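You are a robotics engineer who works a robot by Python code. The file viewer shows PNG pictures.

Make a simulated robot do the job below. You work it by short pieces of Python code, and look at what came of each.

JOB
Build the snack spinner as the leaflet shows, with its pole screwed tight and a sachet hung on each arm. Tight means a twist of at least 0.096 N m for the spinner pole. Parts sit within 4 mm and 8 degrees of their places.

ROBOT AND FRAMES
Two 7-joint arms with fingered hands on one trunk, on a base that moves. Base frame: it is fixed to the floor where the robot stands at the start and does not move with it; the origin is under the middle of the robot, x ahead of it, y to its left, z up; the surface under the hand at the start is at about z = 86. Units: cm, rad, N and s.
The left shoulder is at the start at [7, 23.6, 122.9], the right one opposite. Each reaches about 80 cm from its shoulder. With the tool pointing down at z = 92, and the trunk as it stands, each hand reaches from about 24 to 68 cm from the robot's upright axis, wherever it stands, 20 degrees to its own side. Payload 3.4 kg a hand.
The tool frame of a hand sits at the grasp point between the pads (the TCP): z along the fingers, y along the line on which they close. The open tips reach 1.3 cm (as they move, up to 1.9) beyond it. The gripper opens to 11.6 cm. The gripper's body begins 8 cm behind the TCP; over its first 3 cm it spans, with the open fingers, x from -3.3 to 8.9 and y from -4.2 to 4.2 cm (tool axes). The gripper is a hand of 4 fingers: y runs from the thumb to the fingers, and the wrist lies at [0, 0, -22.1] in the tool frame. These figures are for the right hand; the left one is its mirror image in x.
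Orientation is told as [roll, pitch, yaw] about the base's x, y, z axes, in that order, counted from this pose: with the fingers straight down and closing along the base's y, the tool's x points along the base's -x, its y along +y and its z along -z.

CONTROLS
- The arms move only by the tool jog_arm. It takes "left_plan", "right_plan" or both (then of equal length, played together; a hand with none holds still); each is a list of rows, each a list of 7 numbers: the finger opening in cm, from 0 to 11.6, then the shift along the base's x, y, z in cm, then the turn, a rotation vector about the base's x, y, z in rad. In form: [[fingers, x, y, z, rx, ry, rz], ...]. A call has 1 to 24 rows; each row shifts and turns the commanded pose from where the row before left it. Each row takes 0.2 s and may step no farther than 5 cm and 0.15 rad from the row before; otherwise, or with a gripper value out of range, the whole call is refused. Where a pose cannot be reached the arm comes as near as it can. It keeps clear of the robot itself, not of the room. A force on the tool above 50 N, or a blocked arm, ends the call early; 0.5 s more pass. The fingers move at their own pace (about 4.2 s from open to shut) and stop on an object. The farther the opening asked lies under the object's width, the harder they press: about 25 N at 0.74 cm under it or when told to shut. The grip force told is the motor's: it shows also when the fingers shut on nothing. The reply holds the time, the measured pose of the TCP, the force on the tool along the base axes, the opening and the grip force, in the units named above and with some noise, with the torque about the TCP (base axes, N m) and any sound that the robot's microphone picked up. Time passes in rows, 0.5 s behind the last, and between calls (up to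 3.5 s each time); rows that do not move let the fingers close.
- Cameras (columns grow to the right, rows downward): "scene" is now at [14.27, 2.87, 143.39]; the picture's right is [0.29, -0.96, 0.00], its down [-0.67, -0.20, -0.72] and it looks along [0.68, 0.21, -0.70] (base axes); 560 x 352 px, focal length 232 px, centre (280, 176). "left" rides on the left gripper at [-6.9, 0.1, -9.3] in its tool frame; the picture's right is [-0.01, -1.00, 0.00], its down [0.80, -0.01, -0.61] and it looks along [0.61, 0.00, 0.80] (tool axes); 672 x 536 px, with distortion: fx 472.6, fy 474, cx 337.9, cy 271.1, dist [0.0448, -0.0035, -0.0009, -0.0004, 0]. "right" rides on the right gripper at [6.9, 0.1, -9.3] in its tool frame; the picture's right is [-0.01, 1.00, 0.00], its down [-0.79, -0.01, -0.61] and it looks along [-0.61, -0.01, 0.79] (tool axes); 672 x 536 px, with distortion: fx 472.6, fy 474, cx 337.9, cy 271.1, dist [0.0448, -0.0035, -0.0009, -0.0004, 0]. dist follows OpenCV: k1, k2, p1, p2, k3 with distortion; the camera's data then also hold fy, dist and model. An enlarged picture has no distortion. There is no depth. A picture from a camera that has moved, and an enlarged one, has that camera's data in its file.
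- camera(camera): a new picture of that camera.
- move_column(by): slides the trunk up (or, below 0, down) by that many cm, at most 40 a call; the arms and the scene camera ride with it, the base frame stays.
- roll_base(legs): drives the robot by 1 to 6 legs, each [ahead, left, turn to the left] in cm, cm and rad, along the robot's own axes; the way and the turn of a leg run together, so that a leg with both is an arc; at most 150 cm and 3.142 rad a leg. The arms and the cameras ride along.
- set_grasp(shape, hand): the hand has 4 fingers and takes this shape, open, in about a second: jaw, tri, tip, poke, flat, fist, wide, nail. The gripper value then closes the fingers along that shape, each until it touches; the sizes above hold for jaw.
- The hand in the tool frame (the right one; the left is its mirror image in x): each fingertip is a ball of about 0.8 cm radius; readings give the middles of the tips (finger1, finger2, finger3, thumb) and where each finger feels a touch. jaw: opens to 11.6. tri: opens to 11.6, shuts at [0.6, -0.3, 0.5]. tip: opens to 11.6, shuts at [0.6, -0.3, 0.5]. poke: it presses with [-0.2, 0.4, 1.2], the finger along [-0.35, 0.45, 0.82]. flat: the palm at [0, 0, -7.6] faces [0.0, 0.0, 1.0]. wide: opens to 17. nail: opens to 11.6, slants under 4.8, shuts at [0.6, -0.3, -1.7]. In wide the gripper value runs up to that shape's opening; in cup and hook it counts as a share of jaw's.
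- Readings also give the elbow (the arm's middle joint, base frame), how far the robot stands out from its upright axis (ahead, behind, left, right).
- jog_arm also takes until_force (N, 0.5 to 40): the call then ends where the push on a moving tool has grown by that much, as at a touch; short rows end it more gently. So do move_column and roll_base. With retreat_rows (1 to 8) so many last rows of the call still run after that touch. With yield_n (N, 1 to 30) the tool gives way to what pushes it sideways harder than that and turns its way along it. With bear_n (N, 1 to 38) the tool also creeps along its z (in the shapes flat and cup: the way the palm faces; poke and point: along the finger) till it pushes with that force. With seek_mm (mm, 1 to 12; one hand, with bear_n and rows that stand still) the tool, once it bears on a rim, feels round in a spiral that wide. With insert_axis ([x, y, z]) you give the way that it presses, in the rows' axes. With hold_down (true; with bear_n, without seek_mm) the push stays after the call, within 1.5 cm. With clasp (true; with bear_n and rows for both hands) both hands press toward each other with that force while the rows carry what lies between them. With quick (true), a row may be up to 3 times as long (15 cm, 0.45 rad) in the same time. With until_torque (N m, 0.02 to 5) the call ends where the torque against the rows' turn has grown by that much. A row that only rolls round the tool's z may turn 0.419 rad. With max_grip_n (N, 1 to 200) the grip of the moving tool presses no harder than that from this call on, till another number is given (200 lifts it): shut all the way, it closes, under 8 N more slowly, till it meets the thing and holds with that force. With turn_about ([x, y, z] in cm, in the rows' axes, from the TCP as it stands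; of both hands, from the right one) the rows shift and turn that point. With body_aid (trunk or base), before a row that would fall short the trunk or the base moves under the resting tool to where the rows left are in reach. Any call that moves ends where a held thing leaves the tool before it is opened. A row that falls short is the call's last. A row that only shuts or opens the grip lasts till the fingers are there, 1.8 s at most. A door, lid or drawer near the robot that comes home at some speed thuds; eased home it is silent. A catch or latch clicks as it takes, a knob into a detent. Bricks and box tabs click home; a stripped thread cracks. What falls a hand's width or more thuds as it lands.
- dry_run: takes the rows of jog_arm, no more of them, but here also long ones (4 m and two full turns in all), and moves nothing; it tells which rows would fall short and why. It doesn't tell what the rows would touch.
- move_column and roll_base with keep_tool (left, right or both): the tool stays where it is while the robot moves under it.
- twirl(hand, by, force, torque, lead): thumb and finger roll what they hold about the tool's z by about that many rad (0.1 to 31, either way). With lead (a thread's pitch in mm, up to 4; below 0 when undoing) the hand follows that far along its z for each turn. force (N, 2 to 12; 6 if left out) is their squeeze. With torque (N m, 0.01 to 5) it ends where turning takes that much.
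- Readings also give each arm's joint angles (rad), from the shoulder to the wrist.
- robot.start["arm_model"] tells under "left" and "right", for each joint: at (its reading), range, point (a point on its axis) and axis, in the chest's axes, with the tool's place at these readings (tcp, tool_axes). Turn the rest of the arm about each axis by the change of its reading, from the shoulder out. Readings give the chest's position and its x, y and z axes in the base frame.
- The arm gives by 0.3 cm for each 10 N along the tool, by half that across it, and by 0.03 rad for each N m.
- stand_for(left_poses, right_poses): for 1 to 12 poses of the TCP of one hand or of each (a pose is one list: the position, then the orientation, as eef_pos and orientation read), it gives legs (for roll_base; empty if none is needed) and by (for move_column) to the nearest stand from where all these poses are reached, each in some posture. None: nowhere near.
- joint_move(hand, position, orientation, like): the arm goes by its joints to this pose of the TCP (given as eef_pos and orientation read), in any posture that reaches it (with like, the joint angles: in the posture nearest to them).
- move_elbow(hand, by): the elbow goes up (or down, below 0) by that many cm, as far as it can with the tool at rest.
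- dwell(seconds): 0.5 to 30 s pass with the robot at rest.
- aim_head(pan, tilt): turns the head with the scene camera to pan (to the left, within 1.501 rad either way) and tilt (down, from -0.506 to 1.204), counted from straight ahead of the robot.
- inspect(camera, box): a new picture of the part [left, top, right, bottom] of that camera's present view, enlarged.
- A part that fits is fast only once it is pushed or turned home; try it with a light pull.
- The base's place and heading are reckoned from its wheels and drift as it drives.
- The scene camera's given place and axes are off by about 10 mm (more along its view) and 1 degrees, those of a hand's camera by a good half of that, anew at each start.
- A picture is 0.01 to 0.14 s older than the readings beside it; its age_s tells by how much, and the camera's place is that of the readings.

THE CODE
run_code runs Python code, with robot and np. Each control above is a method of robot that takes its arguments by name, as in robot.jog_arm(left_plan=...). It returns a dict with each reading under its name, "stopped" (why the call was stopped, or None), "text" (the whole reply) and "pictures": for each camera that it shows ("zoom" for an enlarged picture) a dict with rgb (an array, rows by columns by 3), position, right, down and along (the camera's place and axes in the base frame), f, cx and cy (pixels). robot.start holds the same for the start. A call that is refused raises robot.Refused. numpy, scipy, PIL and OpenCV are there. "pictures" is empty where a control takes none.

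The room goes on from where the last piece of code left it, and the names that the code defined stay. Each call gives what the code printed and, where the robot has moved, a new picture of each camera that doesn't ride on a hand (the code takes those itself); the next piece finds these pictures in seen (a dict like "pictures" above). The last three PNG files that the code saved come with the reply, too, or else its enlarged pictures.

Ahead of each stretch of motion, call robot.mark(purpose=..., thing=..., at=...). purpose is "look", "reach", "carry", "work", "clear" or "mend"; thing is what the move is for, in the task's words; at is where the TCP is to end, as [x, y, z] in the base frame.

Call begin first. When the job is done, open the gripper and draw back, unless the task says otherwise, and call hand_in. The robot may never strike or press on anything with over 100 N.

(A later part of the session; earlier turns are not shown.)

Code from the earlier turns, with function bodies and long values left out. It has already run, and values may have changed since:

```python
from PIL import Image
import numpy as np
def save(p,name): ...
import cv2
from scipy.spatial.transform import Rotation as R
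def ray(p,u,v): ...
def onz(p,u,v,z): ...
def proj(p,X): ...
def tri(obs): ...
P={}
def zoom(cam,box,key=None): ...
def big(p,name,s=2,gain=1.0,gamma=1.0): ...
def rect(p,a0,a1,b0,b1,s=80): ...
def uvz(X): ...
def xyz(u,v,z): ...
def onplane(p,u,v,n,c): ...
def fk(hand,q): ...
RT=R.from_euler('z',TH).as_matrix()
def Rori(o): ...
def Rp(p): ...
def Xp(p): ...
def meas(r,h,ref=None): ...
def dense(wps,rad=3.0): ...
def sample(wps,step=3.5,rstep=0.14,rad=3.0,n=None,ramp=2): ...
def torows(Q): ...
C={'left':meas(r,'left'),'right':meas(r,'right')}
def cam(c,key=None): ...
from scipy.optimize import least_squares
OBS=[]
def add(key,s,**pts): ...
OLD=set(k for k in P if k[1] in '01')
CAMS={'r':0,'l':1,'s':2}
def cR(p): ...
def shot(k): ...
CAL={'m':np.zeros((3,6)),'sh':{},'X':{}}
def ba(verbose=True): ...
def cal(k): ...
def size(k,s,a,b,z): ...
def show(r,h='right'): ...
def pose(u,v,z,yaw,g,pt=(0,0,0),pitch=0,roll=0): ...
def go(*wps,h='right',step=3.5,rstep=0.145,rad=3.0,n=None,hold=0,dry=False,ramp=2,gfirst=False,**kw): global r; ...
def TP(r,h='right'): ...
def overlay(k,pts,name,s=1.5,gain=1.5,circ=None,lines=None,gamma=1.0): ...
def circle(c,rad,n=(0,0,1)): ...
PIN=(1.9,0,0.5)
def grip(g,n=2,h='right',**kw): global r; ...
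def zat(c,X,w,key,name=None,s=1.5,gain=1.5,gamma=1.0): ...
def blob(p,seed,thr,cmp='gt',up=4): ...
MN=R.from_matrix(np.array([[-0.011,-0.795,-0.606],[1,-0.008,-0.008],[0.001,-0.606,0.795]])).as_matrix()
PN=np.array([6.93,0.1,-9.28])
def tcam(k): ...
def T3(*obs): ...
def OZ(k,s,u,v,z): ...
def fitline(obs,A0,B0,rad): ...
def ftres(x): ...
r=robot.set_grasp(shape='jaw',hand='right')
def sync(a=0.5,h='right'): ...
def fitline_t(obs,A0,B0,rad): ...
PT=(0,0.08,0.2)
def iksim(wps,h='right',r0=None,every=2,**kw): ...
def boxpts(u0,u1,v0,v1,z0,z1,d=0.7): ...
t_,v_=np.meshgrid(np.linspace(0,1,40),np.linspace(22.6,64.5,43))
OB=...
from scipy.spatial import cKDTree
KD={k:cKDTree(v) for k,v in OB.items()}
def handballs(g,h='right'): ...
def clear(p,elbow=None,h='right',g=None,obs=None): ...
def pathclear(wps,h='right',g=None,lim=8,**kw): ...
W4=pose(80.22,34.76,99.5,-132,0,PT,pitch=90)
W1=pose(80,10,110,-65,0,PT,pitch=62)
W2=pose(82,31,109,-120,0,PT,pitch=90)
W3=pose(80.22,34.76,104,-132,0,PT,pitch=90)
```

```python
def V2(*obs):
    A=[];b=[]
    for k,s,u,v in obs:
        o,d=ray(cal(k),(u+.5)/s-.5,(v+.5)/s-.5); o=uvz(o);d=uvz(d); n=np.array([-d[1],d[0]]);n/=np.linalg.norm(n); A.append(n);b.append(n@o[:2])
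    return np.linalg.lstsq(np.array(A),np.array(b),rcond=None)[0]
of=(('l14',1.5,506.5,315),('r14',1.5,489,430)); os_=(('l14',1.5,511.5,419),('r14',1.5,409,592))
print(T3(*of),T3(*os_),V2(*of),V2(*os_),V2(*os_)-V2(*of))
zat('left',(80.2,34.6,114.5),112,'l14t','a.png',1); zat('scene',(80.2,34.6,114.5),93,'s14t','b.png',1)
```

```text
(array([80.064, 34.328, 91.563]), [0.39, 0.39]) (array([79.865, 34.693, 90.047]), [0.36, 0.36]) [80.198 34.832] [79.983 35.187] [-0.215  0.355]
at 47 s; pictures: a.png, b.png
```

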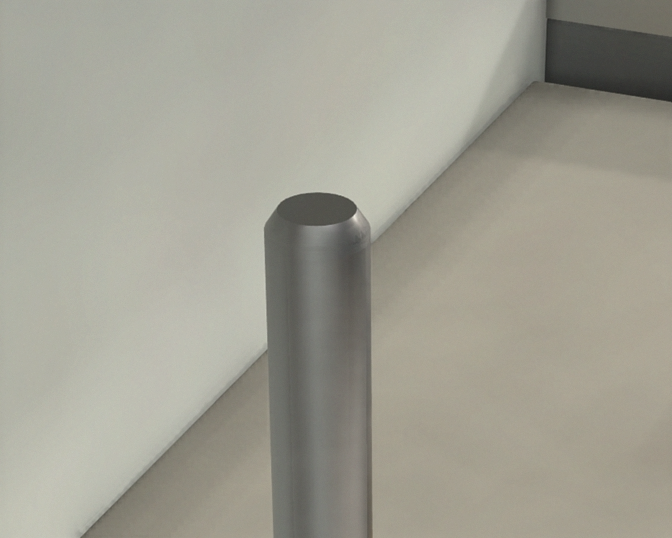

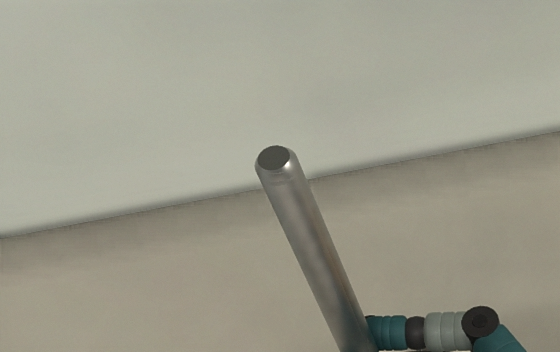

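```python
add('l14',1.5,foot14=(506.5,315),stud=(511.5,419)); add('r14',1.5,foot14=(489,430),stud=(409,592))
add('l14t',1,top14=(317,209)); add('s14t',1,top14=(274,158))
add('R10',1.5,hBR=(660,62),hTR=(745,52)); add('R11',1.5,hBR=(722,170)); add('R12',1.5,hBR=(738,183))
add('R7',1.5,tube=(657,246),holder=(756,164),bBR=(834,72),bBL=(17,8),hTL=(15,128))
add('r8',1.5,hBR=(250,287),hTR=(177,403)); add('r6',1,bBL=(68,40),hTL=(54,513)); add('r9',1.5,s3L=(49,158),s3R=(286,170))
ba()
print(V2(('l14t',1,317,209),('s14t',1,274,158)),V2(('l14',1.5,511.5,419),('s3base',2,552,288)),V2(*os_),V2(*of))
for k in ('R2','R3','R7','R10','R11','r14','l14'): print(k,CAL['sh'][shot(k)])
```

```text
mount [[0.3524, -0.3572, 0.4361, 0.0023, 0.003, -0.0036], [0.4652, 0.2733, -0.8763, 0.0024, 0.0011, 0.0026], [0.4453, 0.6995, 1.2476, 0.0093, 0.0057, 0.0002]] 
sd [0.045 0.059 0.085 0.001 0.002 0.002] od [0.646 0.28  0.001] rms 0.9346558249621263
outl []
bBL [82.78 18.99 86.59] [0.07 0.09 0.15]
bBR [ 83.   -22.8   86.51] [0.07 0.05 0.18]
foot14 [80.19 34.67 91.08] [0.09 0.12 0.16]
hBL [79.82 15.54 88.62] [0.1  0.14 0.19]
hBR [79.95  2.6  88.4 ] [0.04 0.05 0.18]
hTL [79.87 15.49 95.4 ] [0.06 0.08 0.13]
hTR [79.95  2.57 95.35] [0.04 0.05 0.14]
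holder [ 79.06 -18.91  89.58] [0.05 0.04 0.17]
hub [62.21 12.25 89.41] [0.08 0.11 0.15]
pole [ 79.05 -18.9  110.62] [0.04 0.04 0.11]
s1H [72.42 -1.97 95.8 ] [0.09 0.07 0.16]
s1L [72.48  0.77 97.22] [0.05 0.06 0.13]
s1R [72.51 -4.72 97.18] [0.04 0.05 0.13]
s2L [72.46  8.75 97.21] [0.06 0.08 0.13]
s2R [72.46  3.25 97.22] [0.05 0.07 0.13]
s3L [72.38 16.67 97.25] [0.06 0.09 0.13]
s3R [72.44 11.19 97.24] [0.05 0.08 0.13]
stud [80.02 35.04 89.53] [0.08 0.12 0.17]
tip1 [ 55.55 -16.05  90.31] [0.09 0.08 0.19]
tip2 [ 60.58 -16.04  90.21] [0.07 0.07 0.17]
tip3 [ 65.56 -16.01  90.21] [0.07 0.06 0.17]
top14 [ 80.29  34.78 114.9 ] [0.14 0.16 0.14]
tube [ 79.   -11.92 100.66] [0.04 0.04 0.13]
washer [67.61 -1.57 87.63] [0.05 0.06 0.15]
[80.29  34.784] [79.991 35.031] [79.998 35.015] [80.202 34.685]
R2 [ 0.    -0.009 -0.057  0.    -0.    -0.   ]
R3 [-0.024 -0.004  0.01  -0.    -0.     0.   ]
R7 [-0.003 -0.008  0.049 -0.     0.     0.   ]
R10 [-0.026  0.016  0.009  0.    -0.    -0.   ]
R11 [ 0.008 -0.009 -0.005  0.     0.    -0.   ]
r14 [ 0.022 -0.016  0.001  0.     0.    -0.   ]
l14 [-0.001  0.046 -0.004 -0.001 -0.     0.   ]
at 47 s; pictures: none, as the robot has not moved
```

```python
def rel(du=0,dv=0,dz=0,g=None,h='right'):
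    p=C[h].copy(); p[:3]+=[du,dv,dz]
    if g is not None: p[6]=g
    return p
go(rel(-0.21,0.34,-1.15),step=0.6,hold=1)
zat('left',(80.0,35.0,90),112,'l15','a.png',gain=1.8)
zat('right',(80.0,35.0,89.5),130,'r15','c.png',1.5,gain=1.8)
```

```text
t 48.4 stop None | uvz [79.88 34.99 97.67] rpy [-148.4   89.9 -285.4] dcmd [ 0.14 -0.03 -0.18] | w 1.41 gf 20.6 F [ 0.4 -0.3 -1.5] T [-0.01 -0.02  0.01]
   right_touch [[1.85, 0.76, 0.26], [-1.92, 0.83, 0.3], [-1.86, -0.71, 0.33], [1.84, -0.64, 0.33]]
   right joints allow a turn about the tool's z of [1.92, -1.745]
at 48 s; pictures: scene, a.png, c.png
```

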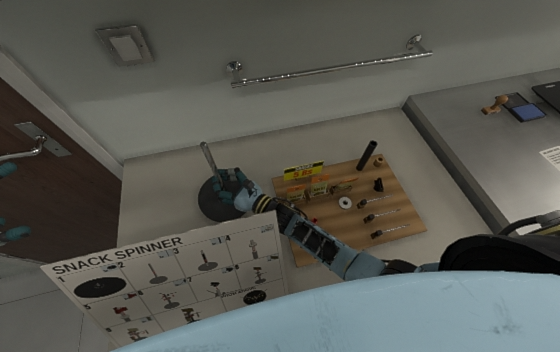

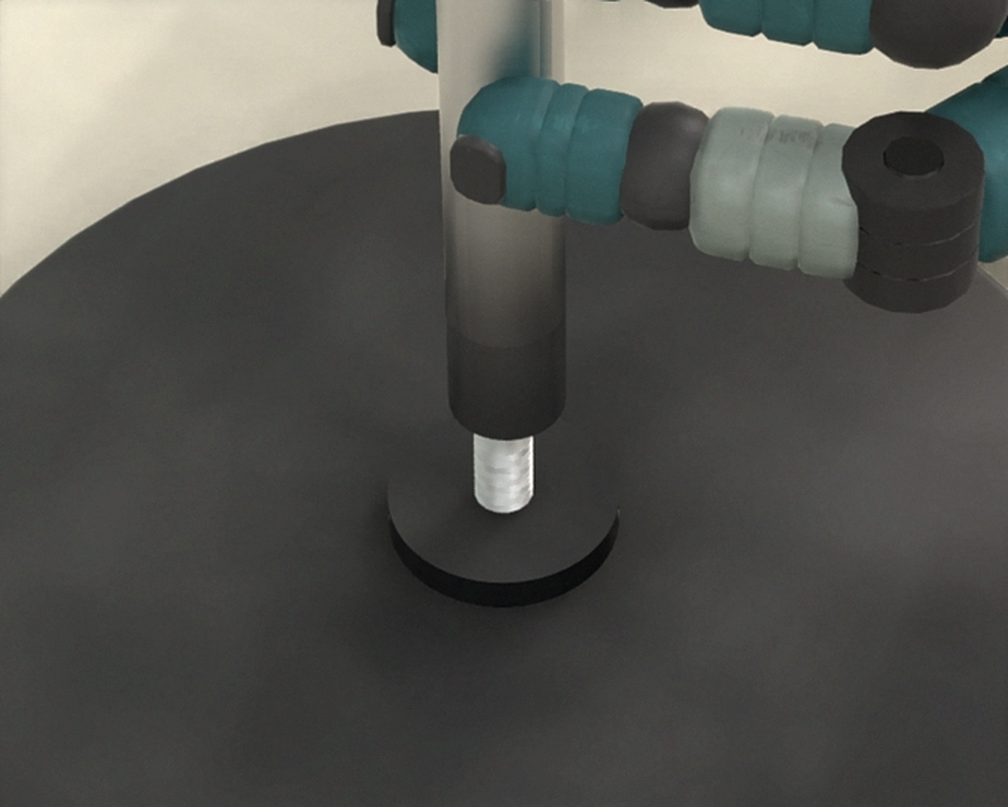

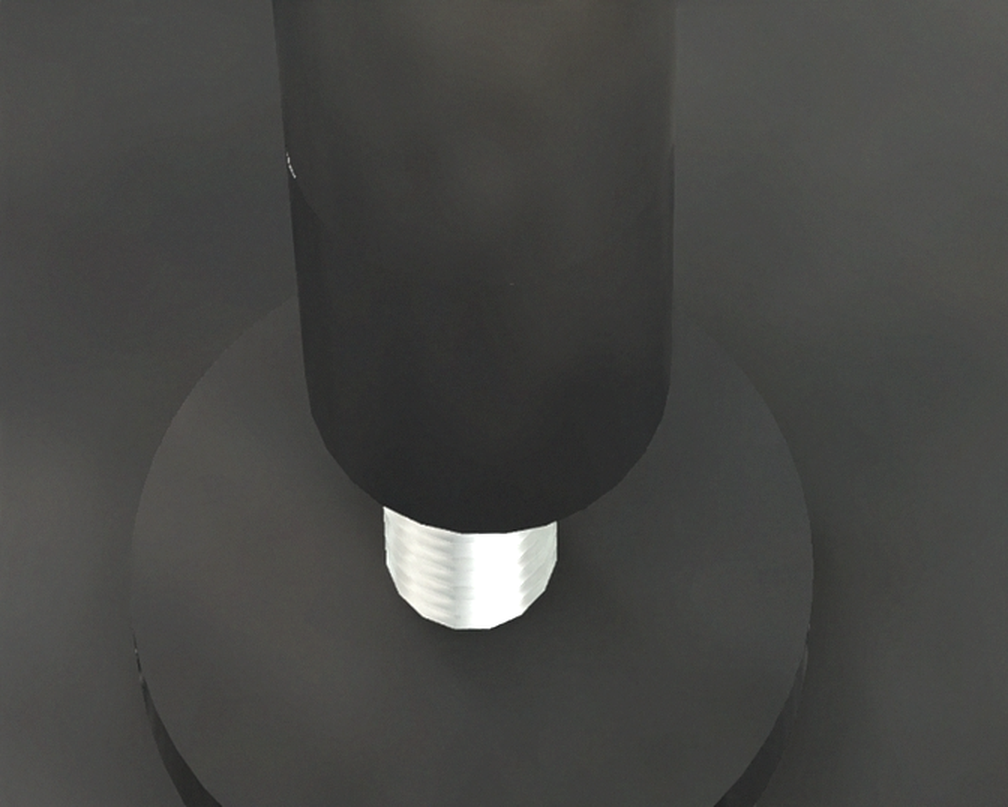

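```python
d=V2(('l15',1.5,503.5,492),('r15',1.5,471,555))-V2(('l15',1.5,507,396),('r15',1.5,487.5,375)); print(d)
go(rel(d[0],d[1],-0.25),rel(d[0],d[1],-1.9),step=0.2,rad=0,until_force=4,ramp=0)
print(r['text'].split('\n')[-1])
zat('left',(80.0,35.0,90),112,'l16','a.png',gain=1.8)
zat('right',(80.0,35.0,89),130,'r16','c.png',1,gain=1.8)
```

```text
[0.003 0.141]
t 50.9 stop stopped in row 10 (right hand): the force on the tool changed by as much as was asked; the commanded pose now lies on the row's line, as far along as the tool got | uvz [79.87 35.08 96.36] rpy [-141.3   89.6 -278.2] dcmd [ 0.13 -0.08  0.41] | w 1.38 gf 19.6 F [ 0.  -1.2 -0.4] T [ 0.09 -0.02  0.02]
   right_touch [[1.89, 0.78, 0.36], [-1.95, 0.89, 0.26], [-1.93, -0.66, 0.37], [1.92, -0.7, 0.38]]
   right joints allow a turn about the tool's z of [1.745, -1.745]
   stopped in row 10 (right hand) the force on the tool changed by as much as was asked; the commanded pose now lies on the row's line, as far along as the tool got
stopped in row 10 (right hand): the force on the tool changed by as much as was asked; the commanded pose now lies on the row's line, as far along as the tool got
at 51 s; pictures: scene, a.png, c.png
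```

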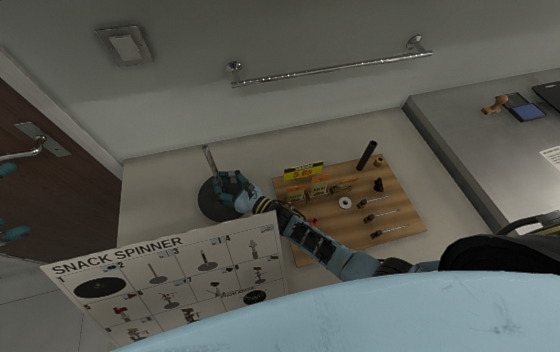

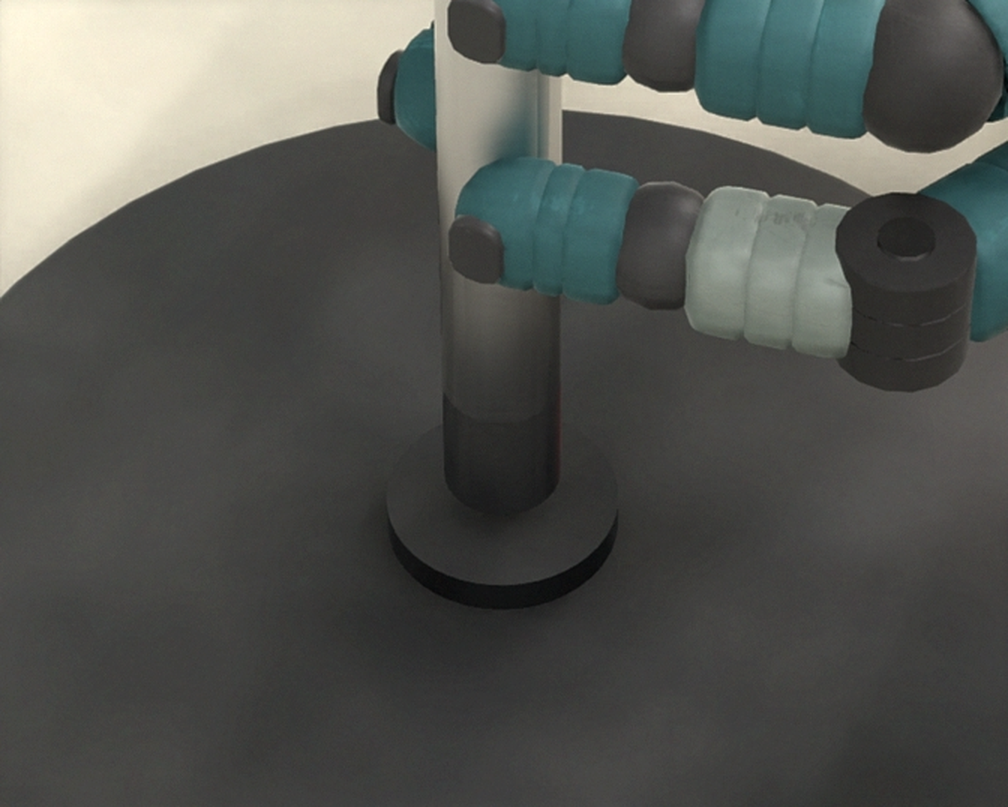

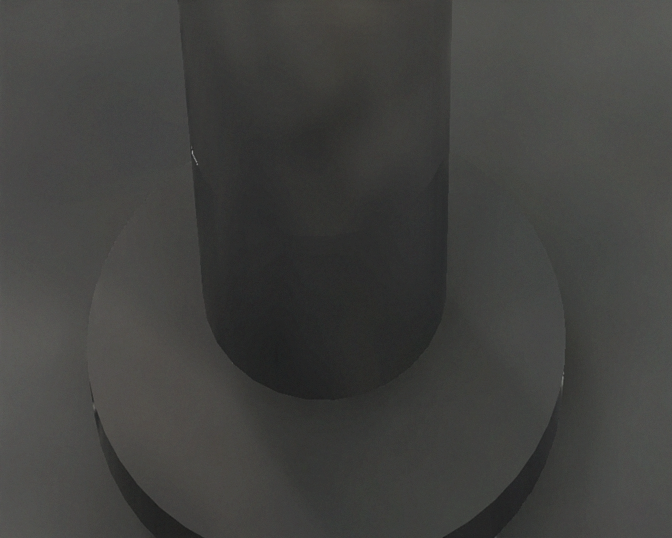

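```python
robot.mark(purpose="reach", thing="spinner pole top", at=list(xyz(80,35,112)))
grip(3.4,1)
zat('left',(80.0,35,112.5),112,'l17t','a.png',1); zat('scene',(80.0,35,112.5),93,'s17t','b.png',1)
big(cam('right','R17'),'c.png',1,1.3)
Wa=pose(80,35,100,-134,3.6,(0,0,2.5),pitch=90); Wb=pose(80,34,110,-115,3.6,(0,0,3.5),pitch=88); Wc=pose(77,31,117,-55,3.6,pitch=48); Wd=pose(79,34,117,50,3.6,pitch=0); We=pose(80,35,115.5,130,3.6,PIN)
pathclear([Wa,Wb,Wc,Wd,We]); iksim([Wa,Wb,Wc,Wd,We],every=3); go(Wa,Wb,Wc,Wd,We,dry=True)
```

```text
t 52.0 stop None | uvz [79.79 35.06 96.36] rpy [   7.5   89.8 -129.5] dcmd [-0.08 -0.02  0.  ] | w 3.53 gf 0.1 F [0.2 0.2 0.1] T [-0.03 -0.03  0.  ]
   left_mean force [0.08, -0.02, -0.13]
   right_mean force [0.25, -0.9, -0.39]
   right joints allow a turn about the tool's z of [1.745, -1.745]
[[1.89, 2.52, 0.43], [-1.95, 2.45, 0.37], [-2.01, -2.53, 0.49], [1.9, -2.54, 0.42]]
{'leaf': (4.5, 4), 'plate': (4.3, 0), 's2': (4.8, 9), 's3': (2.2, 6), 'hub': (2.1, 0), 'shelf': (6.9, 80)} 110
0 [ 0.    0.   -0.54  1.13 -0.46  0.48  1.99] elb [ 41.   6. 112.] wr [64. 20. 96.]
3 [ 0.03  0.33 -0.72  1.52 -0.47  0.31  2.28] elb [ 41.  -2. 113.] wr [ 64.  16. 103.]
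6 [ 0.57  0.74 -1.17  1.71 -0.45  0.34  2.79] elb [ 51. -11. 121.] wr [ 71.  10. 113.]
9 [ 1.09  0.75 -1.52  1.61 -0.59  0.65  3.15] elb [ 58. -11. 129.] wr [ 78.  10. 120.]
12 [ 1.34  0.57 -1.62  1.4  -0.69  1.04  3.23] elb [ 62.  -7. 133.] wr [ 84.  13. 127.]
15 [ 1.47  0.31 -1.66  1.12 -0.78  1.4   3.1 ] elb [ 65.  -1. 136.] wr [ 88.  19. 131.]
18 [ 1.55  0.07 -1.71  0.86 -0.89  1.64  2.84] elb [ 66.   6. 138.] wr [ 89.  26. 135.]
21 [ 1.61 -0.09 -1.76  0.77 -1.02  1.72  2.55] elb [ 65.  10. 140.] wr [ 88.  31. 137.]
24 [ 1.67 -0.12 -1.79  0.88 -1.15  1.67  2.29] elb [ 65.  11. 141.] wr [ 84.  35. 138.]
27 [ 1.71 -0.07 -1.8   1.06 -1.26  1.57  2.03] elb [ 65.  10. 142.] wr [ 81.  36. 139.]
30 [ 1.72 -0.02 -1.78  1.2  -1.34  1.48  1.71] elb [ 66.   8. 143.] wr [ 79.  35. 139.]
33 [ 1.7   0.   -1.76  1.24 -1.38  1.44  1.33] elb [ 66.   8. 142.] wr [ 79.  35. 139.]
36 [ 1.68 -0.02 -1.74  1.21 -1.4   1.45  0.93] elb [ 66.   8. 142.] wr [ 79.  36. 138.]
39 [ 1.67 -0.04 -1.73  1.19 -1.42  1.45  0.56] elb [ 66.   9. 141.] wr [ 79.  36. 138.]
40 [ 1.66 -0.04 -1.73  1.18 -1.42  1.46  0.52] elb [ 66.   9. 141.] wr [ 79.  36. 138.]
38 every row is in reach
right fingertips at the last pose, as now bent (base frame): [[71.9, 45.1, 115.7], [69.1, 47.6, 115.6], [72.4, 51.4, 115.7], [75.2, 48.9, 115.7]]
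at 52 s; pictures: scene, a.png, b.png, c.png
```

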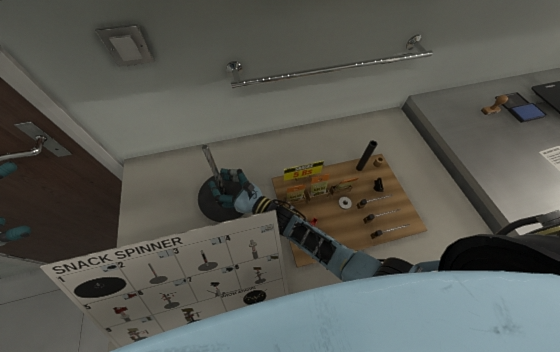

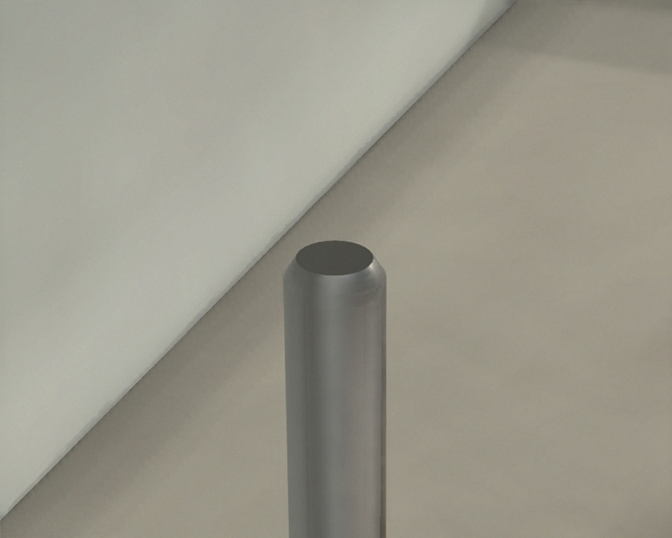

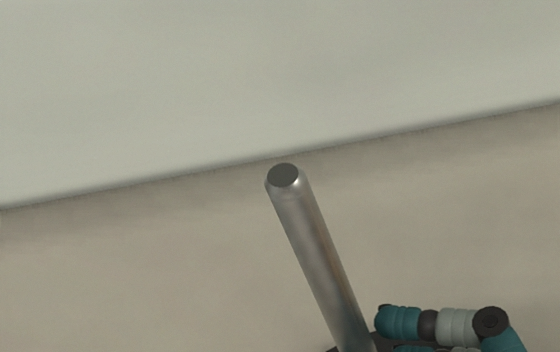

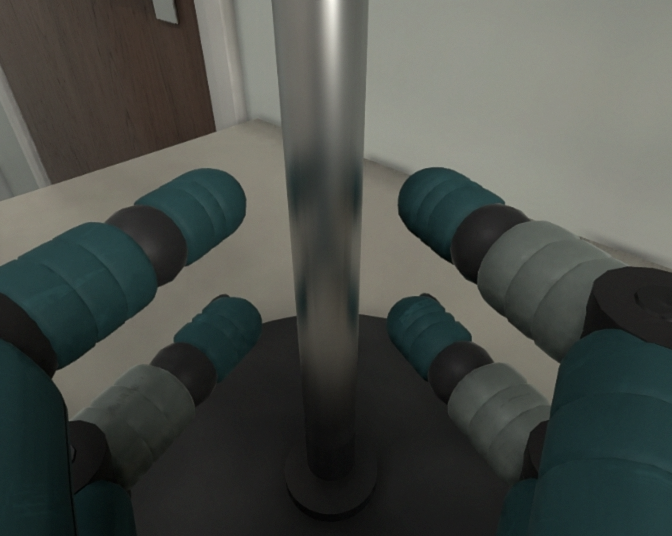

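```python
PTOP,e=T3(('l17t',1,334.5,258),('s17t',1,283,175)); print(PTOP,e)
def cylpts(u,v,rad,z0,z1,d=0.3):
    a,z=np.meshgrid(np.linspace(0,2*np.pi,20),np.arange(z0,z1+d,d).clip(max=z1)); return np.vstack([np.c_[u+rad*np.cos(a.ravel()),v+rad*np.sin(a.ravel()),z.ravel()],[[u,v,z1]]])
KD['pole']=cKDTree(cylpts(80,35,0.8,88,112.6))
Wa=pose(80,35,101,-133,3.6,(0,0,2.5),pitch=90); Wb=pose(80,35,108,-112,3.6,(0,0,3),pitch=90); Wc=pose(78,33,116,-62,3.6,pitch=66); Wd=pose(79,34,117.5,5,3.6,pitch=18); We=pose(PTOP[0],PTOP[1],115.5,110,3.6,PIN)
pathclear([Wa,Wb,Wc,Wd,We]); iksim([Wa,Wb,Wc,Wd,We],every=3); go(Wa,Wb,Wc,Wd,We,dry=True)
```

```text
[ 80.044  34.889 112.584] [0.03, 0.03]
{'leaf': (4.6, 4), 'plate': (4.3, 0), 's2': (3.8, 10), 's3': (2.1, 6), 'hub': (2.1, 0), 'shelf': (7.2, 76), 'pole': (-0.2, 31)} 100
0 [ 0.    0.   -0.54  1.13 -0.46  0.48  1.99] elb [ 41.   6. 112.] wr [64. 20. 96.]
3 [ 0.05  0.33 -0.74  1.5  -0.46  0.34  2.3 ] elb [ 42.  -2. 113.] wr [ 65.  16. 103.]
6 [ 0.55  0.63 -1.12  1.55 -0.48  0.5   2.76] elb [ 52.  -9. 120.] wr [ 73.  11. 110.]
9 [ 0.96  0.6  -1.36  1.41 -0.6   0.85  3.05] elb [ 59.  -8. 126.] wr [ 81.  11. 118.]
12 [ 1.21  0.39 -1.46  1.12 -0.69  1.27  3.1 ] elb [ 63.  -3. 130.] wr [ 87.  15. 124.]
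15 [ 1.38  0.1  -1.54  0.75 -0.81  1.62  2.94] elb [ 65.   5. 134.] wr [ 91.  21. 130.]
18 [ 1.49 -0.2  -1.64  0.38 -0.96  1.83  2.63] elb [ 65.  13. 137.] wr [ 91.  28. 134.]
21 [ 1.55 -0.35 -1.75  0.3  -1.09  1.87  2.32] elb [ 63.  17. 138.] wr [ 89.  33. 137.]
24 [ 1.63 -0.28 -1.78  0.6  -1.18  1.77  2.13] elb [ 64.  15. 140.] wr [ 86.  37. 138.]
27 [ 1.67 -0.22 -1.79  0.83 -1.26  1.67  1.88] elb [ 64.  14. 141.] wr [ 83.  38. 139.]
30 [ 1.69 -0.16 -1.79  0.98 -1.33  1.58  1.58] elb [ 65.  12. 142.] wr [ 81.  38. 139.]
33 [ 1.69 -0.11 -1.77  1.09 -1.39  1.51  1.23] elb [ 65.  11. 142.] wr [ 79.  38. 138.]
36 [ 1.67 -0.07 -1.74  1.14 -1.41  1.46  0.88] elb [ 65.  10. 141.] wr [ 79.  37. 138.]
37 [ 1.67 -0.07 -1.74  1.14 -1.41  1.45  0.84] elb [ 65.  10. 141.] wr [ 79.  37. 138.]
36 every row is in reach
right fingertips at the last pose, as now bent (base frame): [[71.4, 45.6, 115.7], [69.6, 49.0, 115.6], [74.0, 51.4, 115.7], [75.8, 48.0, 115.7]]
at 52 s; pictures: scene
```

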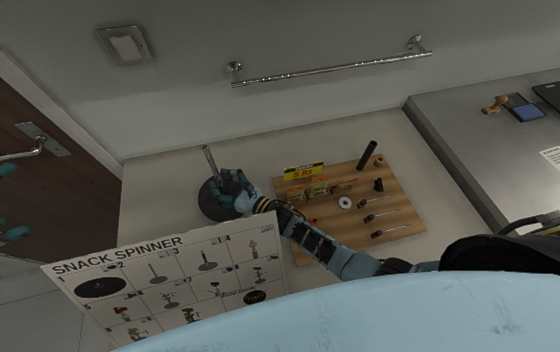

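```python
Wa=pose(80,35,101,-134,3.6,(0,0,2.5),pitch=90); Wb=pose(80,35,110,-113,3.6,(0,0,4),pitch=90); Wc=pose(76,29.5,117.5,-62,3.6,pitch=66); Wd=pose(76.5,31,118,5,3.6,pitch=18); We=pose(PTOP[0],PTOP[1],115.5,110,3.6,PIN)
pathclear([Wa,Wb,Wc,Wd,We])
cs=min(clear(p,obs=['pole'])['pole'] for p in sample([C['right'],Wa,Wb,Wc,Wd,We],step=1,rstep=.05))
if cs>0.6:
    go(Wa,Wb,Wc,Wd,We,step=3,rstep=0.147)
    r=robot.set_grasp(shape='tip',hand='right'); C['right'][6]=11.6; show(r)
    print(r['right_joint angles'])
    big(cam('right','R18'),'a.png',1,1.3)
    zat('right',PTOP,130,'r18','b.png',1)
    zoom('right',[200,0,470,216],'r18b'); big(P['r18b'],'c.png',1.5,2.5)
```

```text
{'leaf': (4.2, 5), 'plate': (4.3, 0), 's2': (4.8, 10), 's3': (2.5, 4), 'hub': (2.1, 0), 'shelf': (6.9, 73), 'pole': (0.7, 0)} 102
t 61.1 stop None | uvz [ 79.19  36.56 116.11] rpy [  0.2   0.  110. ] dcmd [-0.2  -0.11  0.11] | w 3.71 gf 0.0 F [ 0.4  0.2 -0.4] T [ 0.01  0.02 -0.04]
   right joints allow a turn about the tool's z of [2.269, -3.84]
t 62.0 stop None | uvz [ 79.19  36.57 116.09] rpy [  0.2   0.  110. ] dcmd [-0.21 -0.1   0.09] | w 11.61 gf 0.0 F [ 1.   0.  -0.7] T [-0.02  0.01  0.  ]
[1.737, -0.063, -1.824, 1.173, -1.312, 1.396, 0.846]
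at 62 s; pictures: scene, a.png, b.png, c.png
```

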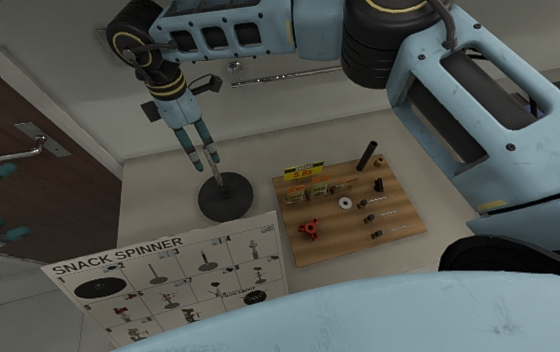

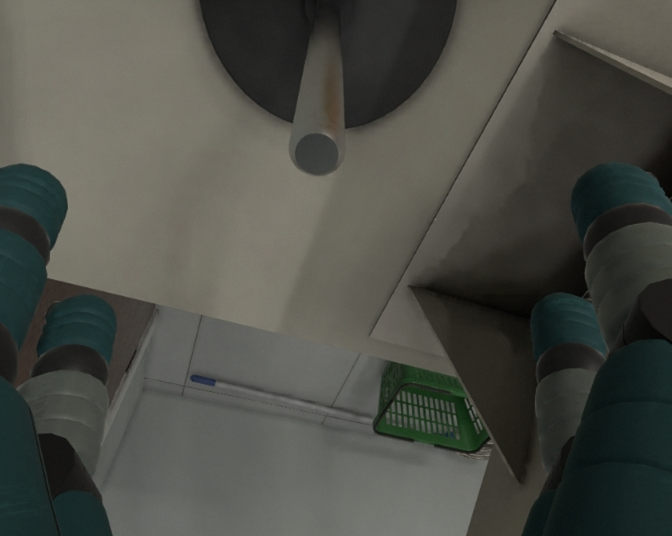

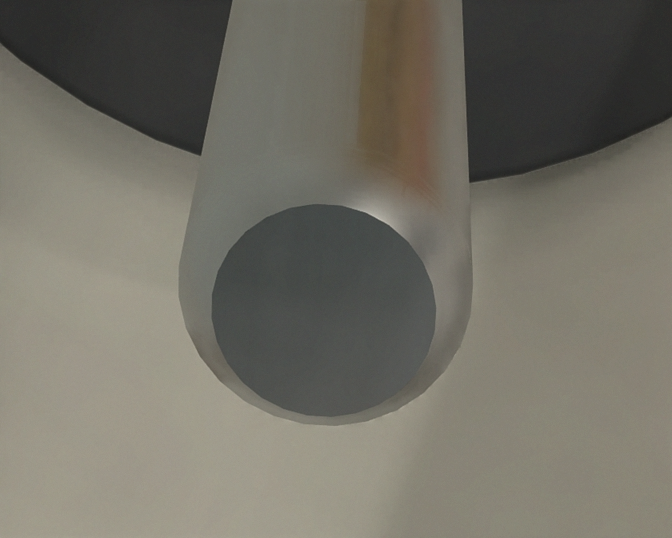

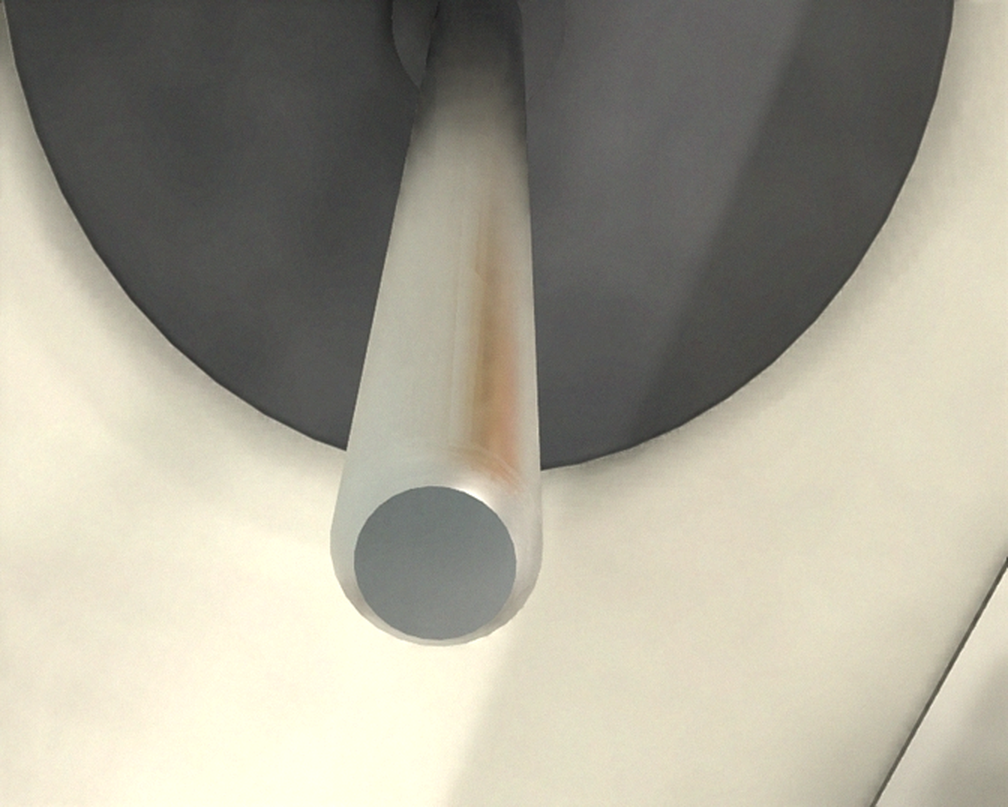

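```python
def ba(verbose=True):
    names=sorted(set(o[1] for o in OBS)); names=[n for n in names if len(set(shot(o[0]) for o in OBS if o[1]==n))>1]
    ob=[o for o in OBS if o[1] in names]
    shots=sorted(set(shot(o[0]) for o in ob))
    X0=np.array([tri([(P[k],u,v) for k,m,u,v in ob if m==n])[0] for n in names])
    ci=np.array([CAMS[o[0][0].lower()] for o in ob]); si=np.array([shots.index(shot(o[0])) for o in ob]); ni=np.array([names.index(o[1]) for o in ob])
    old=np.array([o[0] in OLD for o in ob]); Rc=np.array([cR(P[o[0]]) for o in ob]); pc=np.array([P[o[0]]['position'] for o in ob],float)
    dc=np.array([cR(P[o[0]]).T@ray(P[o[0]],o[2],o[3])[1] for o in ob]); xy=dc[:,:2]/dc[:,2:]; f=np.array([min(P[o[0]]['f'],1800) for o in ob])
    ns=len(shots); pm=np.array([[.35]*3+[.007]*3]*2+[[.7,.7,1.]+[.012]*3]); ps=np.array([.07]*3+[.0015]*3)
    def un(x): return x[:18].reshape(3,6),x[18:21],x[21:21+6*ns].reshape(ns,6),x[21+6*ns:].reshape(-1,3)
    def res(x):
        m,od,sh,X=un(x); Y=X[ni].copy()
        Y[old]=R.from_euler('z',od[2]).apply(Y[old])+[od[0],od[1],0]
        e=m[ci]+sh[si]
        Y=np.einsum('nji,nj->ni',Rc,Y-pc)-e[:,:3]; Y=R.from_rotvec(e[:,3:]).inv().apply(Y)
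        rr_=(Y[:,:2]/Y[:,2:]-xy)*f[:,None]/1.2
        return np.r_[rr_.ravel(),(m/pm).ravel(),od/[1,1,.015],(sh/ps).ravel(),(PN+MN@m[0,:3]-[6.95,0.45,-8.9])/[.06,.04,.06]]
    s=least_squares(res,np.r_[np.zeros(21+6*ns),X0.ravel()],loss='soft_l1',f_scale=2.5,x_scale='jac')
    m,od,sh,X=un(s.x); sd=np.sqrt(np.diag(np.linalg.inv(s.jac.T@s.jac))); sm,_,_,sX=un(sd)
    CAL.update(m=m,sh=dict(zip(shots,sh)),X={n:uvz(x) for n,x in zip(names,X)})
    e=np.linalg.norm(s.fun[:2*len(ob)].reshape(-1,2),axis=1)*1.2
    if verbose:
        print('cam',PN+MN@m[0,:3],np.round(m[0,3:],4).tolist(),'rms',round(np.sqrt((e**2).mean()),2),'outl',[(o[0],o[1],round(x,1)) for o,x in zip(ob,e) if x>3])
        for n,x,d in zip(names,X,sX):
            if verbose is True or n in verbose: print(n,np.round(uvz(x),2),np.round(d,2))
add('l17t',1,top17=(334.5,258)); add('s17t',1,top17=(283,175)); add('r18',1,top17=(323.5,312))
ba(['top17','stud','tube','washer','hub','bBR'])
def circ_t(k,s,pts,rad):
    p=tcam(k); X=np.array([onz(p,(u+.5)/s-.5,(v+.5)/s-.5,0) for u,v in pts]); A=np.c_[2*X[:,:2],np.ones(len(X))]; c=np.linalg.lstsq(A,(X[:,:2]**2).sum(1),rcond=None)[0]; rr_=np.sqrt(c[2]+c[0]**2+c[1]**2)
    return p['position']+(np.r_[c[:2],0]-p['position'])*rad/rr_
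def intool(X): 
    x,M=TP(r); return M.T@(xyz(*X)-x)
print(circ_t('r18',1,[(211,312),(436,312),(322,204),(325,416)],0.6),intool(CAL['X']['top17']))
```

```text
cam [ 6.971  0.447 -8.841] [0.0025, 0.0034, -0.004] rms 0.9 outl []
bBR [ 83.02 -22.82  86.6 ] [0.07 0.06 0.15]
hub [62.17 12.24 89.49] [0.07 0.09 0.14]
stud [80.   35.02 89.51] [0.07 0.1  0.16]
top17 [ 80.02  35.07 112.73] [0.07 0.09 0.15]
tube [ 79.01 -11.93 100.74] [0.05 0.04 0.1 ]
washer [67.6  -1.59 87.71] [0.05 0.05 0.13]
[ 1.624 -0.183  3.531] [ 1.702 -0.281  3.363]
at 62 s; pictures: none, as the robot has not moved
```

```python
def relt(x,y,z,g=None):
    d=uvz(Rp(C['right'])@np.array([x,y,z])); return rel(*d,g=g)
go(relt(-0.24,-0.25,4.55,2.6),step=0.5,gfirst=True,hold=2)
zat('right',CAL['X']['top17'],160,'r19','a.png',1)
print(r['right_fingertips'])
zat('left',(80,35,88),170,'l19'); zat('scene',(80,35,88),93,'s19')
```

```text
t 65.1 stop None | uvz [ 79.37  36.89 111.56] rpy [  0.2   0.  110. ] dcmd [-0.18 -0.1   0.11] | w 2.57 gf 0.0 F [-1.2 -0.6  0.6] T [ 0.   -0.05  0.01]
   left_mean force [0.19, 0.0, -0.19]
   right_mean force [0.08, 0.03, -0.16]
   right joints allow a turn about the tool's z of [2.269, -3.84]
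[[1.91, 2.32, 0.55], [-1.85, 2.14, 0.5], [-1.92, -2.09, 0.52], [1.91, -2.1, 0.44]]
at 65 s; pictures: scene, a.png
```

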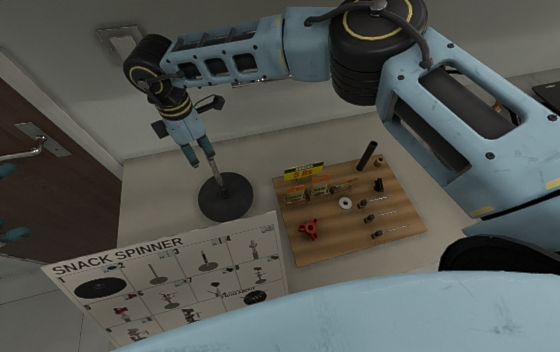

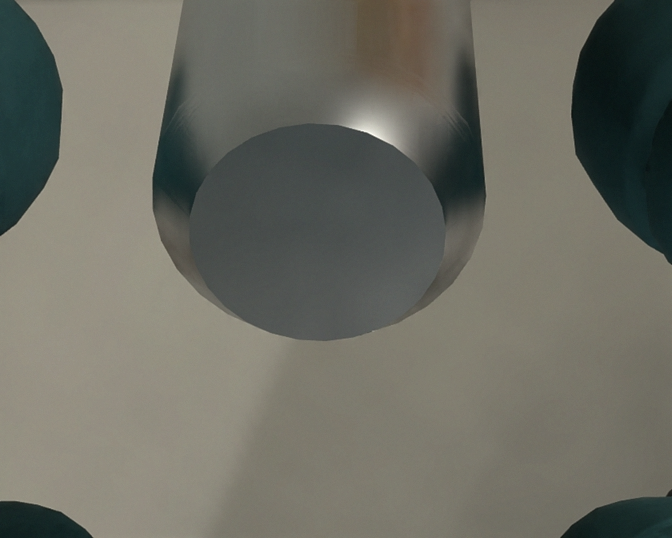

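```python
print(circ_t('r19',1,[(189,232),(446,232),(317,124),(320,341)],0.6))
robot.mark(purpose="work", thing="spinner pole", at=list(xyz(79.4,36.9,111)))
r=robot.twirl(hand='right',by=1.0,force=8,torque=0.15,lead=1.25)
show(r); print(r['right_fingertips'],r['right_joint angles'])
zat('right',CAL['X']['top17'],160,'r20','a.png',1)
zat('left',(80,35,88),170,'l20','b.png',1.5,2.5)
```

```text
[ 1.951  0.092 -0.981]
t 77.0 stop None | uvz [ 80.02  37.14 111.6 ] rpy [-0.4  0.1 86.9] dcmd [0.48 0.16 0.15] | w 1.54 gf 0.0 F [ 1.   0.1 -0.6] T [ 0.02  0.01 -0.01]
   left_mean force [-0.01, -0.24, 0.04]
   right_mean force [1.15, 0.11, -0.24]
   right_touch [None, None, None, [1.79, -0.88, 0.44]]
   fingers rolled 0.995
   strokes 2
[[1.91, 1.55, 0.46], [-1.87, 1.47, 0.46], [-1.88, -1.4, 0.37], [1.84, -1.57, 0.48]] [1.639, -0.098, -1.845, 1.108, -1.391, 1.347, 1.232]
at 77 s; pictures: scene, a.png, b.png
```

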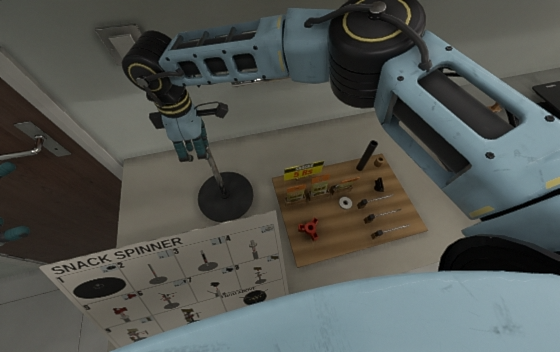

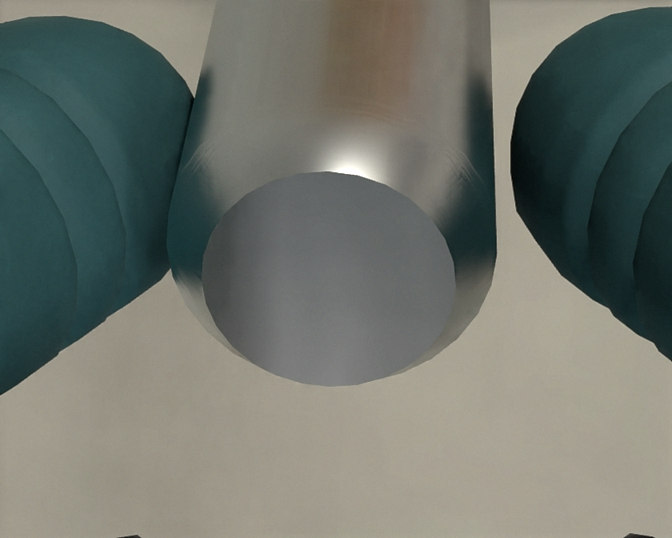

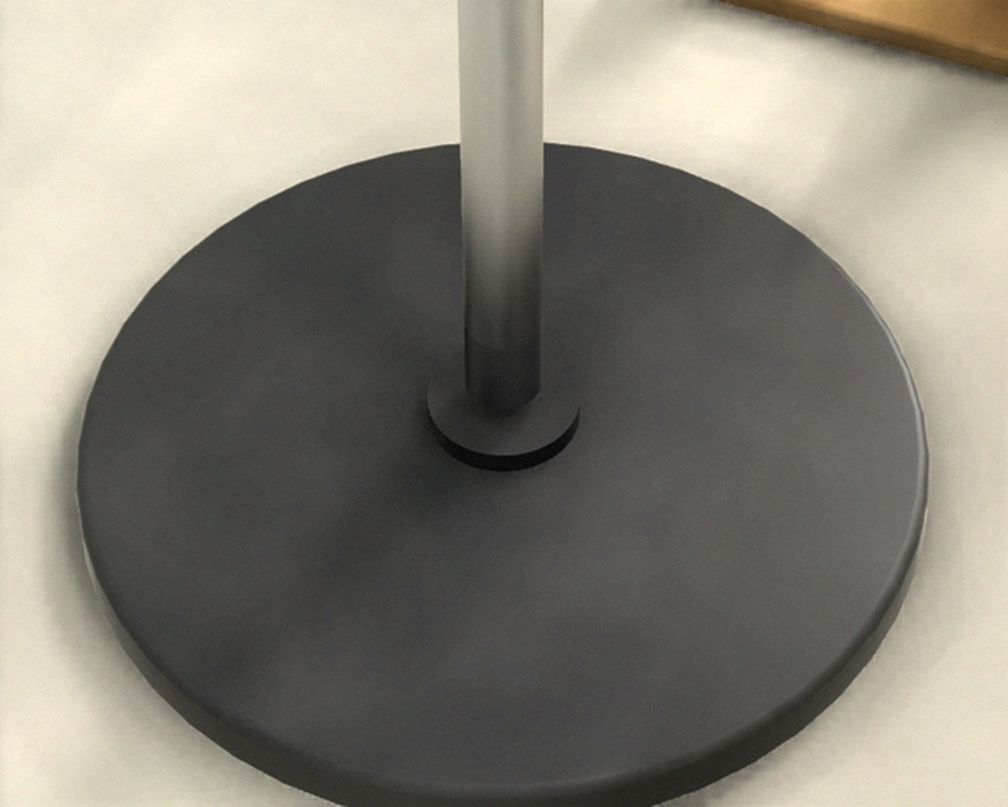

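```python
C['right']=meas(r,'right',C['right'])
c=circ_t('r20',1,[(202,278),(456,278),(328,171),(331,386)],0.6); print(c)
x,M=TP(r); print(uvz(x+M@c))
def flat_t(key,guess,rad=0.6,w=150,name=None):
    # fit a circle (normal = tool z) to edges in a new enlarged hand picture
    P['rtmp']=cam('right'); q=proj(tcam('rtmp'),np.array(guess)); hh=w*536/672
    zoom('right',[q[0]-w/2,q[1]-hh/2,q[0]+w/2,q[1]+hh/2],key); p=tcam(key)
    g=cv2.GaussianBlur(p['rgb'].astype(np.float32),(0,0),1.2)
    from scipy.ndimage import map_coordinates as mc
    def score(c):
        a=proj(p,circle(c,rad*0.975)); b=proj(p,circle(c,rad*1.025))
        d=np.sqrt(sum((mc(g[...,k],a.T[::-1],order=1)-mc(g[...,k],b.T[::-1],order=1))**2 for k in range(3)))
        return -np.sqrt(d).mean()
    from scipy.optimize import differential_evolution as de
    s=de(score,[(x-0.5,x+0.5) for x in guess],seed=1,popsize=40,tol=1e-4,maxiter=80)
    if name:
        a=np.clip(p['rgb']*1.5,0,255).astype(np.uint8); cv2.polylines(a,[np.round(proj(p,circle(s.x,rad))*16).astype(np.int32)],False,(0,255,0),1,cv2.LINE_AA,4); Image.fromarray(a).save(name)
    return s.x
AX=np.array([1.92,0.03,0.5])
def spin(ang,g,dz=0,dxy=(0,0),rs=0.33,**kw):
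    global r
    n=int(np.ceil(abs(ang)/rs))+1; w=np.ones(n); w[0]=w[-1]=0.5; w/=w.sum()
    d=xyz(dxy[0],dxy[1],dz); about=Rp(C['right'])@AX
    rows=[[g]+list(map(float,d*k))+[0,0,float(ang*k)] for k in w]
    r=robot.jog_arm(right_plan=rows,turn_about=list(map(float,about)),**kw)
    p=C['right'].copy(); c0=p[:3]+uvz(about)+uvz(d); p[5]+=ang; p[6]=g; p[:3]=c0-uvz(Rp(p)@AX)
    if r['stopped']:
        ref=C['right'].copy(); ref[5]+=ang/2; m=meas(r,'right',ref); p[:3]=m[:3]; p[5]=m[5]
    C['right']=p; show(r); x,M=TP(r); F=np.array(r['right_contact_force'])
    print('pinch at',np.round(uvz(x+M@AX),2),'Tz about pole',round(r['right_wrist_torque'][2]-np.cross(M@AX/100,F)[2],3))
spin(np.radians(322-86.9),2.6,dxy=(0.05,0),rs=0.4)
print(flat_t('r21',(1.95,0.05,-1.0),name='a.png'))
```

```text
[ 1.897 -0.095 -0.896]
[ 80.008  35.244 112.5  ]
Traceback (most recent call last):
  File "code51", line 32, in <module>
    spin(np.radians(322-86.9),2.6,dxy=(0.05,0),rs=0.4)
    ~~~~^^^^^^^^^^^^^^^^^^^^^^^^^^^^^^^^^^^^^^^^^^^^^^
  File "code51", line 26, in spin
    r=robot.jog_arm(right_plan=rows,turn_about=list(map(float,about)),**kw)
Refused: row 1 steps farther than a row can; nothing moved
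at 77 s; pictures: scene
```

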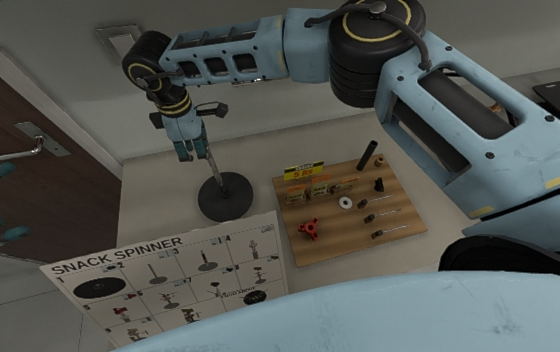

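```python
C['right'][3:5]=0
spin(np.radians(322-86.9),2.9,dxy=(0.05,0),rs=0.33,quick=True)
print(r['right_joint angles'])
print(flat_t('r21',(1.95,0.05,-1.0),name='a.png'))
```

```text
t 80.5 stop None | uvz [ 81.19  34.09 111.54] rpy [ -0.5   0.  321.8] dcmd [-0.25  0.07 -0.06] | w 3.1 gf 0.0 F [ 0.5 -0.3  0.3] T [0.   0.01 0.02]
   right joints allow a turn about the tool's z of [5.934, 0.0]
pinch at [ 79.69  35.29 111.04] Tz about pole 0.021
[1.56, 0.003, -1.726, 1.147, -1.515, 1.429, -2.904]
[ 1.597  0.188 -0.902]
at 81 s; pictures: scene, a.png
```

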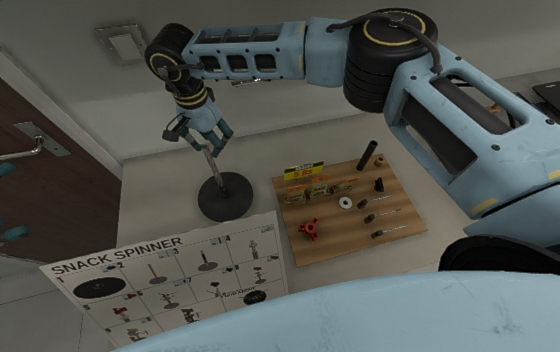

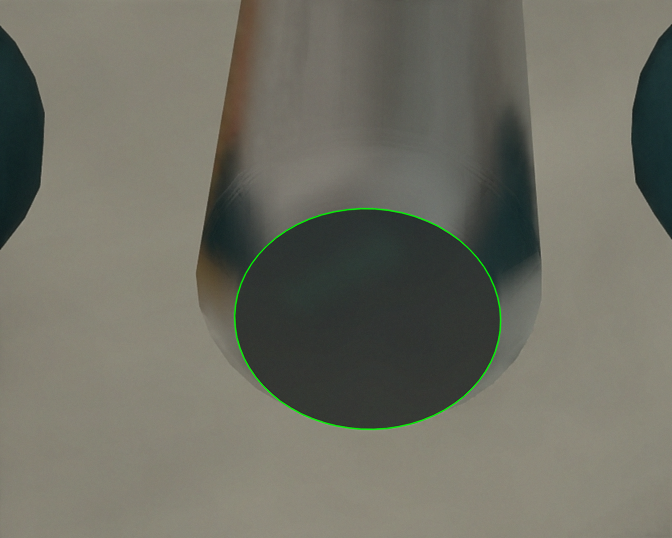

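```python
go(rel(0.3,-0.07,0,g=2.2),n=2,ramp=0)
grip(0,1,max_grip_n=10)
spin(-np.radians(325),0,dz=-0.11,rs=0.26,quick=True,until_torque=0.14)
print(r['right_fingertips'],r['right_joint angles'])
print(flat_t('r22',(1.9,0.05,-1.0),name='a.png'))
zat('left',(80,35,88),170,'l22','b.png',1.5,2.5)
```

```text
t 81.5 stop None | uvz [ 81.53  33.91 111.45] rpy [ -0.6  -0.1 321.8] dcmd [-0.2  -0.04 -0.15] | w 2.16 gf 0.0 F [-0.   0.6  0. ] T [ 0.01 -0.01 -0.04]
   right joints allow a turn about the tool's z of [5.934, 0.0]
t 83.2 stop None | uvz [ 81.54  33.87 111.46] rpy [ -0.4  -0.2 321.8] dcmd [-0.2  -0.08 -0.14] | w 0.73 gf 10.2 F [1.4 1.  0. ] T [-0.01 -0.05  0.  ]
   left_mean force [-0.04, 0.08, -0.05]
   right_mean force [0.29, 0.06, 0.16]
   right_touch [[1.86, 0.82, 0.5], None, None, [1.88, -0.76, 0.37]]
   right joints allow a turn about the tool's z of [5.934, 0.0]
[[1.91, 1.34, 0.52], [-1.86, 0.5, 0.37], [-1.87, -0.59, 0.4], [1.96, -1.27, 0.39]]
t 88.4 stop None | uvz [ 81.95  34.88 111.38] rpy [-0.5  0.2 -3.3] dcmd [-0.21 -0.15 -0.11] | w 0.75 gf 9.3 F [0.3 2.4 0.6] T [ 0.04  0.03 -0.05]
   right_touch [[1.85, 0.96, 0.49], None, None, [1.89, -0.7, 0.41]]
   right joints allow a turn about the tool's z of [0.349, -5.585]
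pinch at [ 80.03  35.01 110.89] Tz about pole -0.004
[[1.91, 1.34, 0.52], [-1.86, 0.5, 0.37], [-1.87, -0.59, 0.4], [1.96, -1.27, 0.39]] [1.648, -0.077, -1.888, 1.052, -1.34, 1.337, 2.719]
[ 1.953  0.075 -1.005]
at 88 s; pictures: scene, a.png, b.png
```

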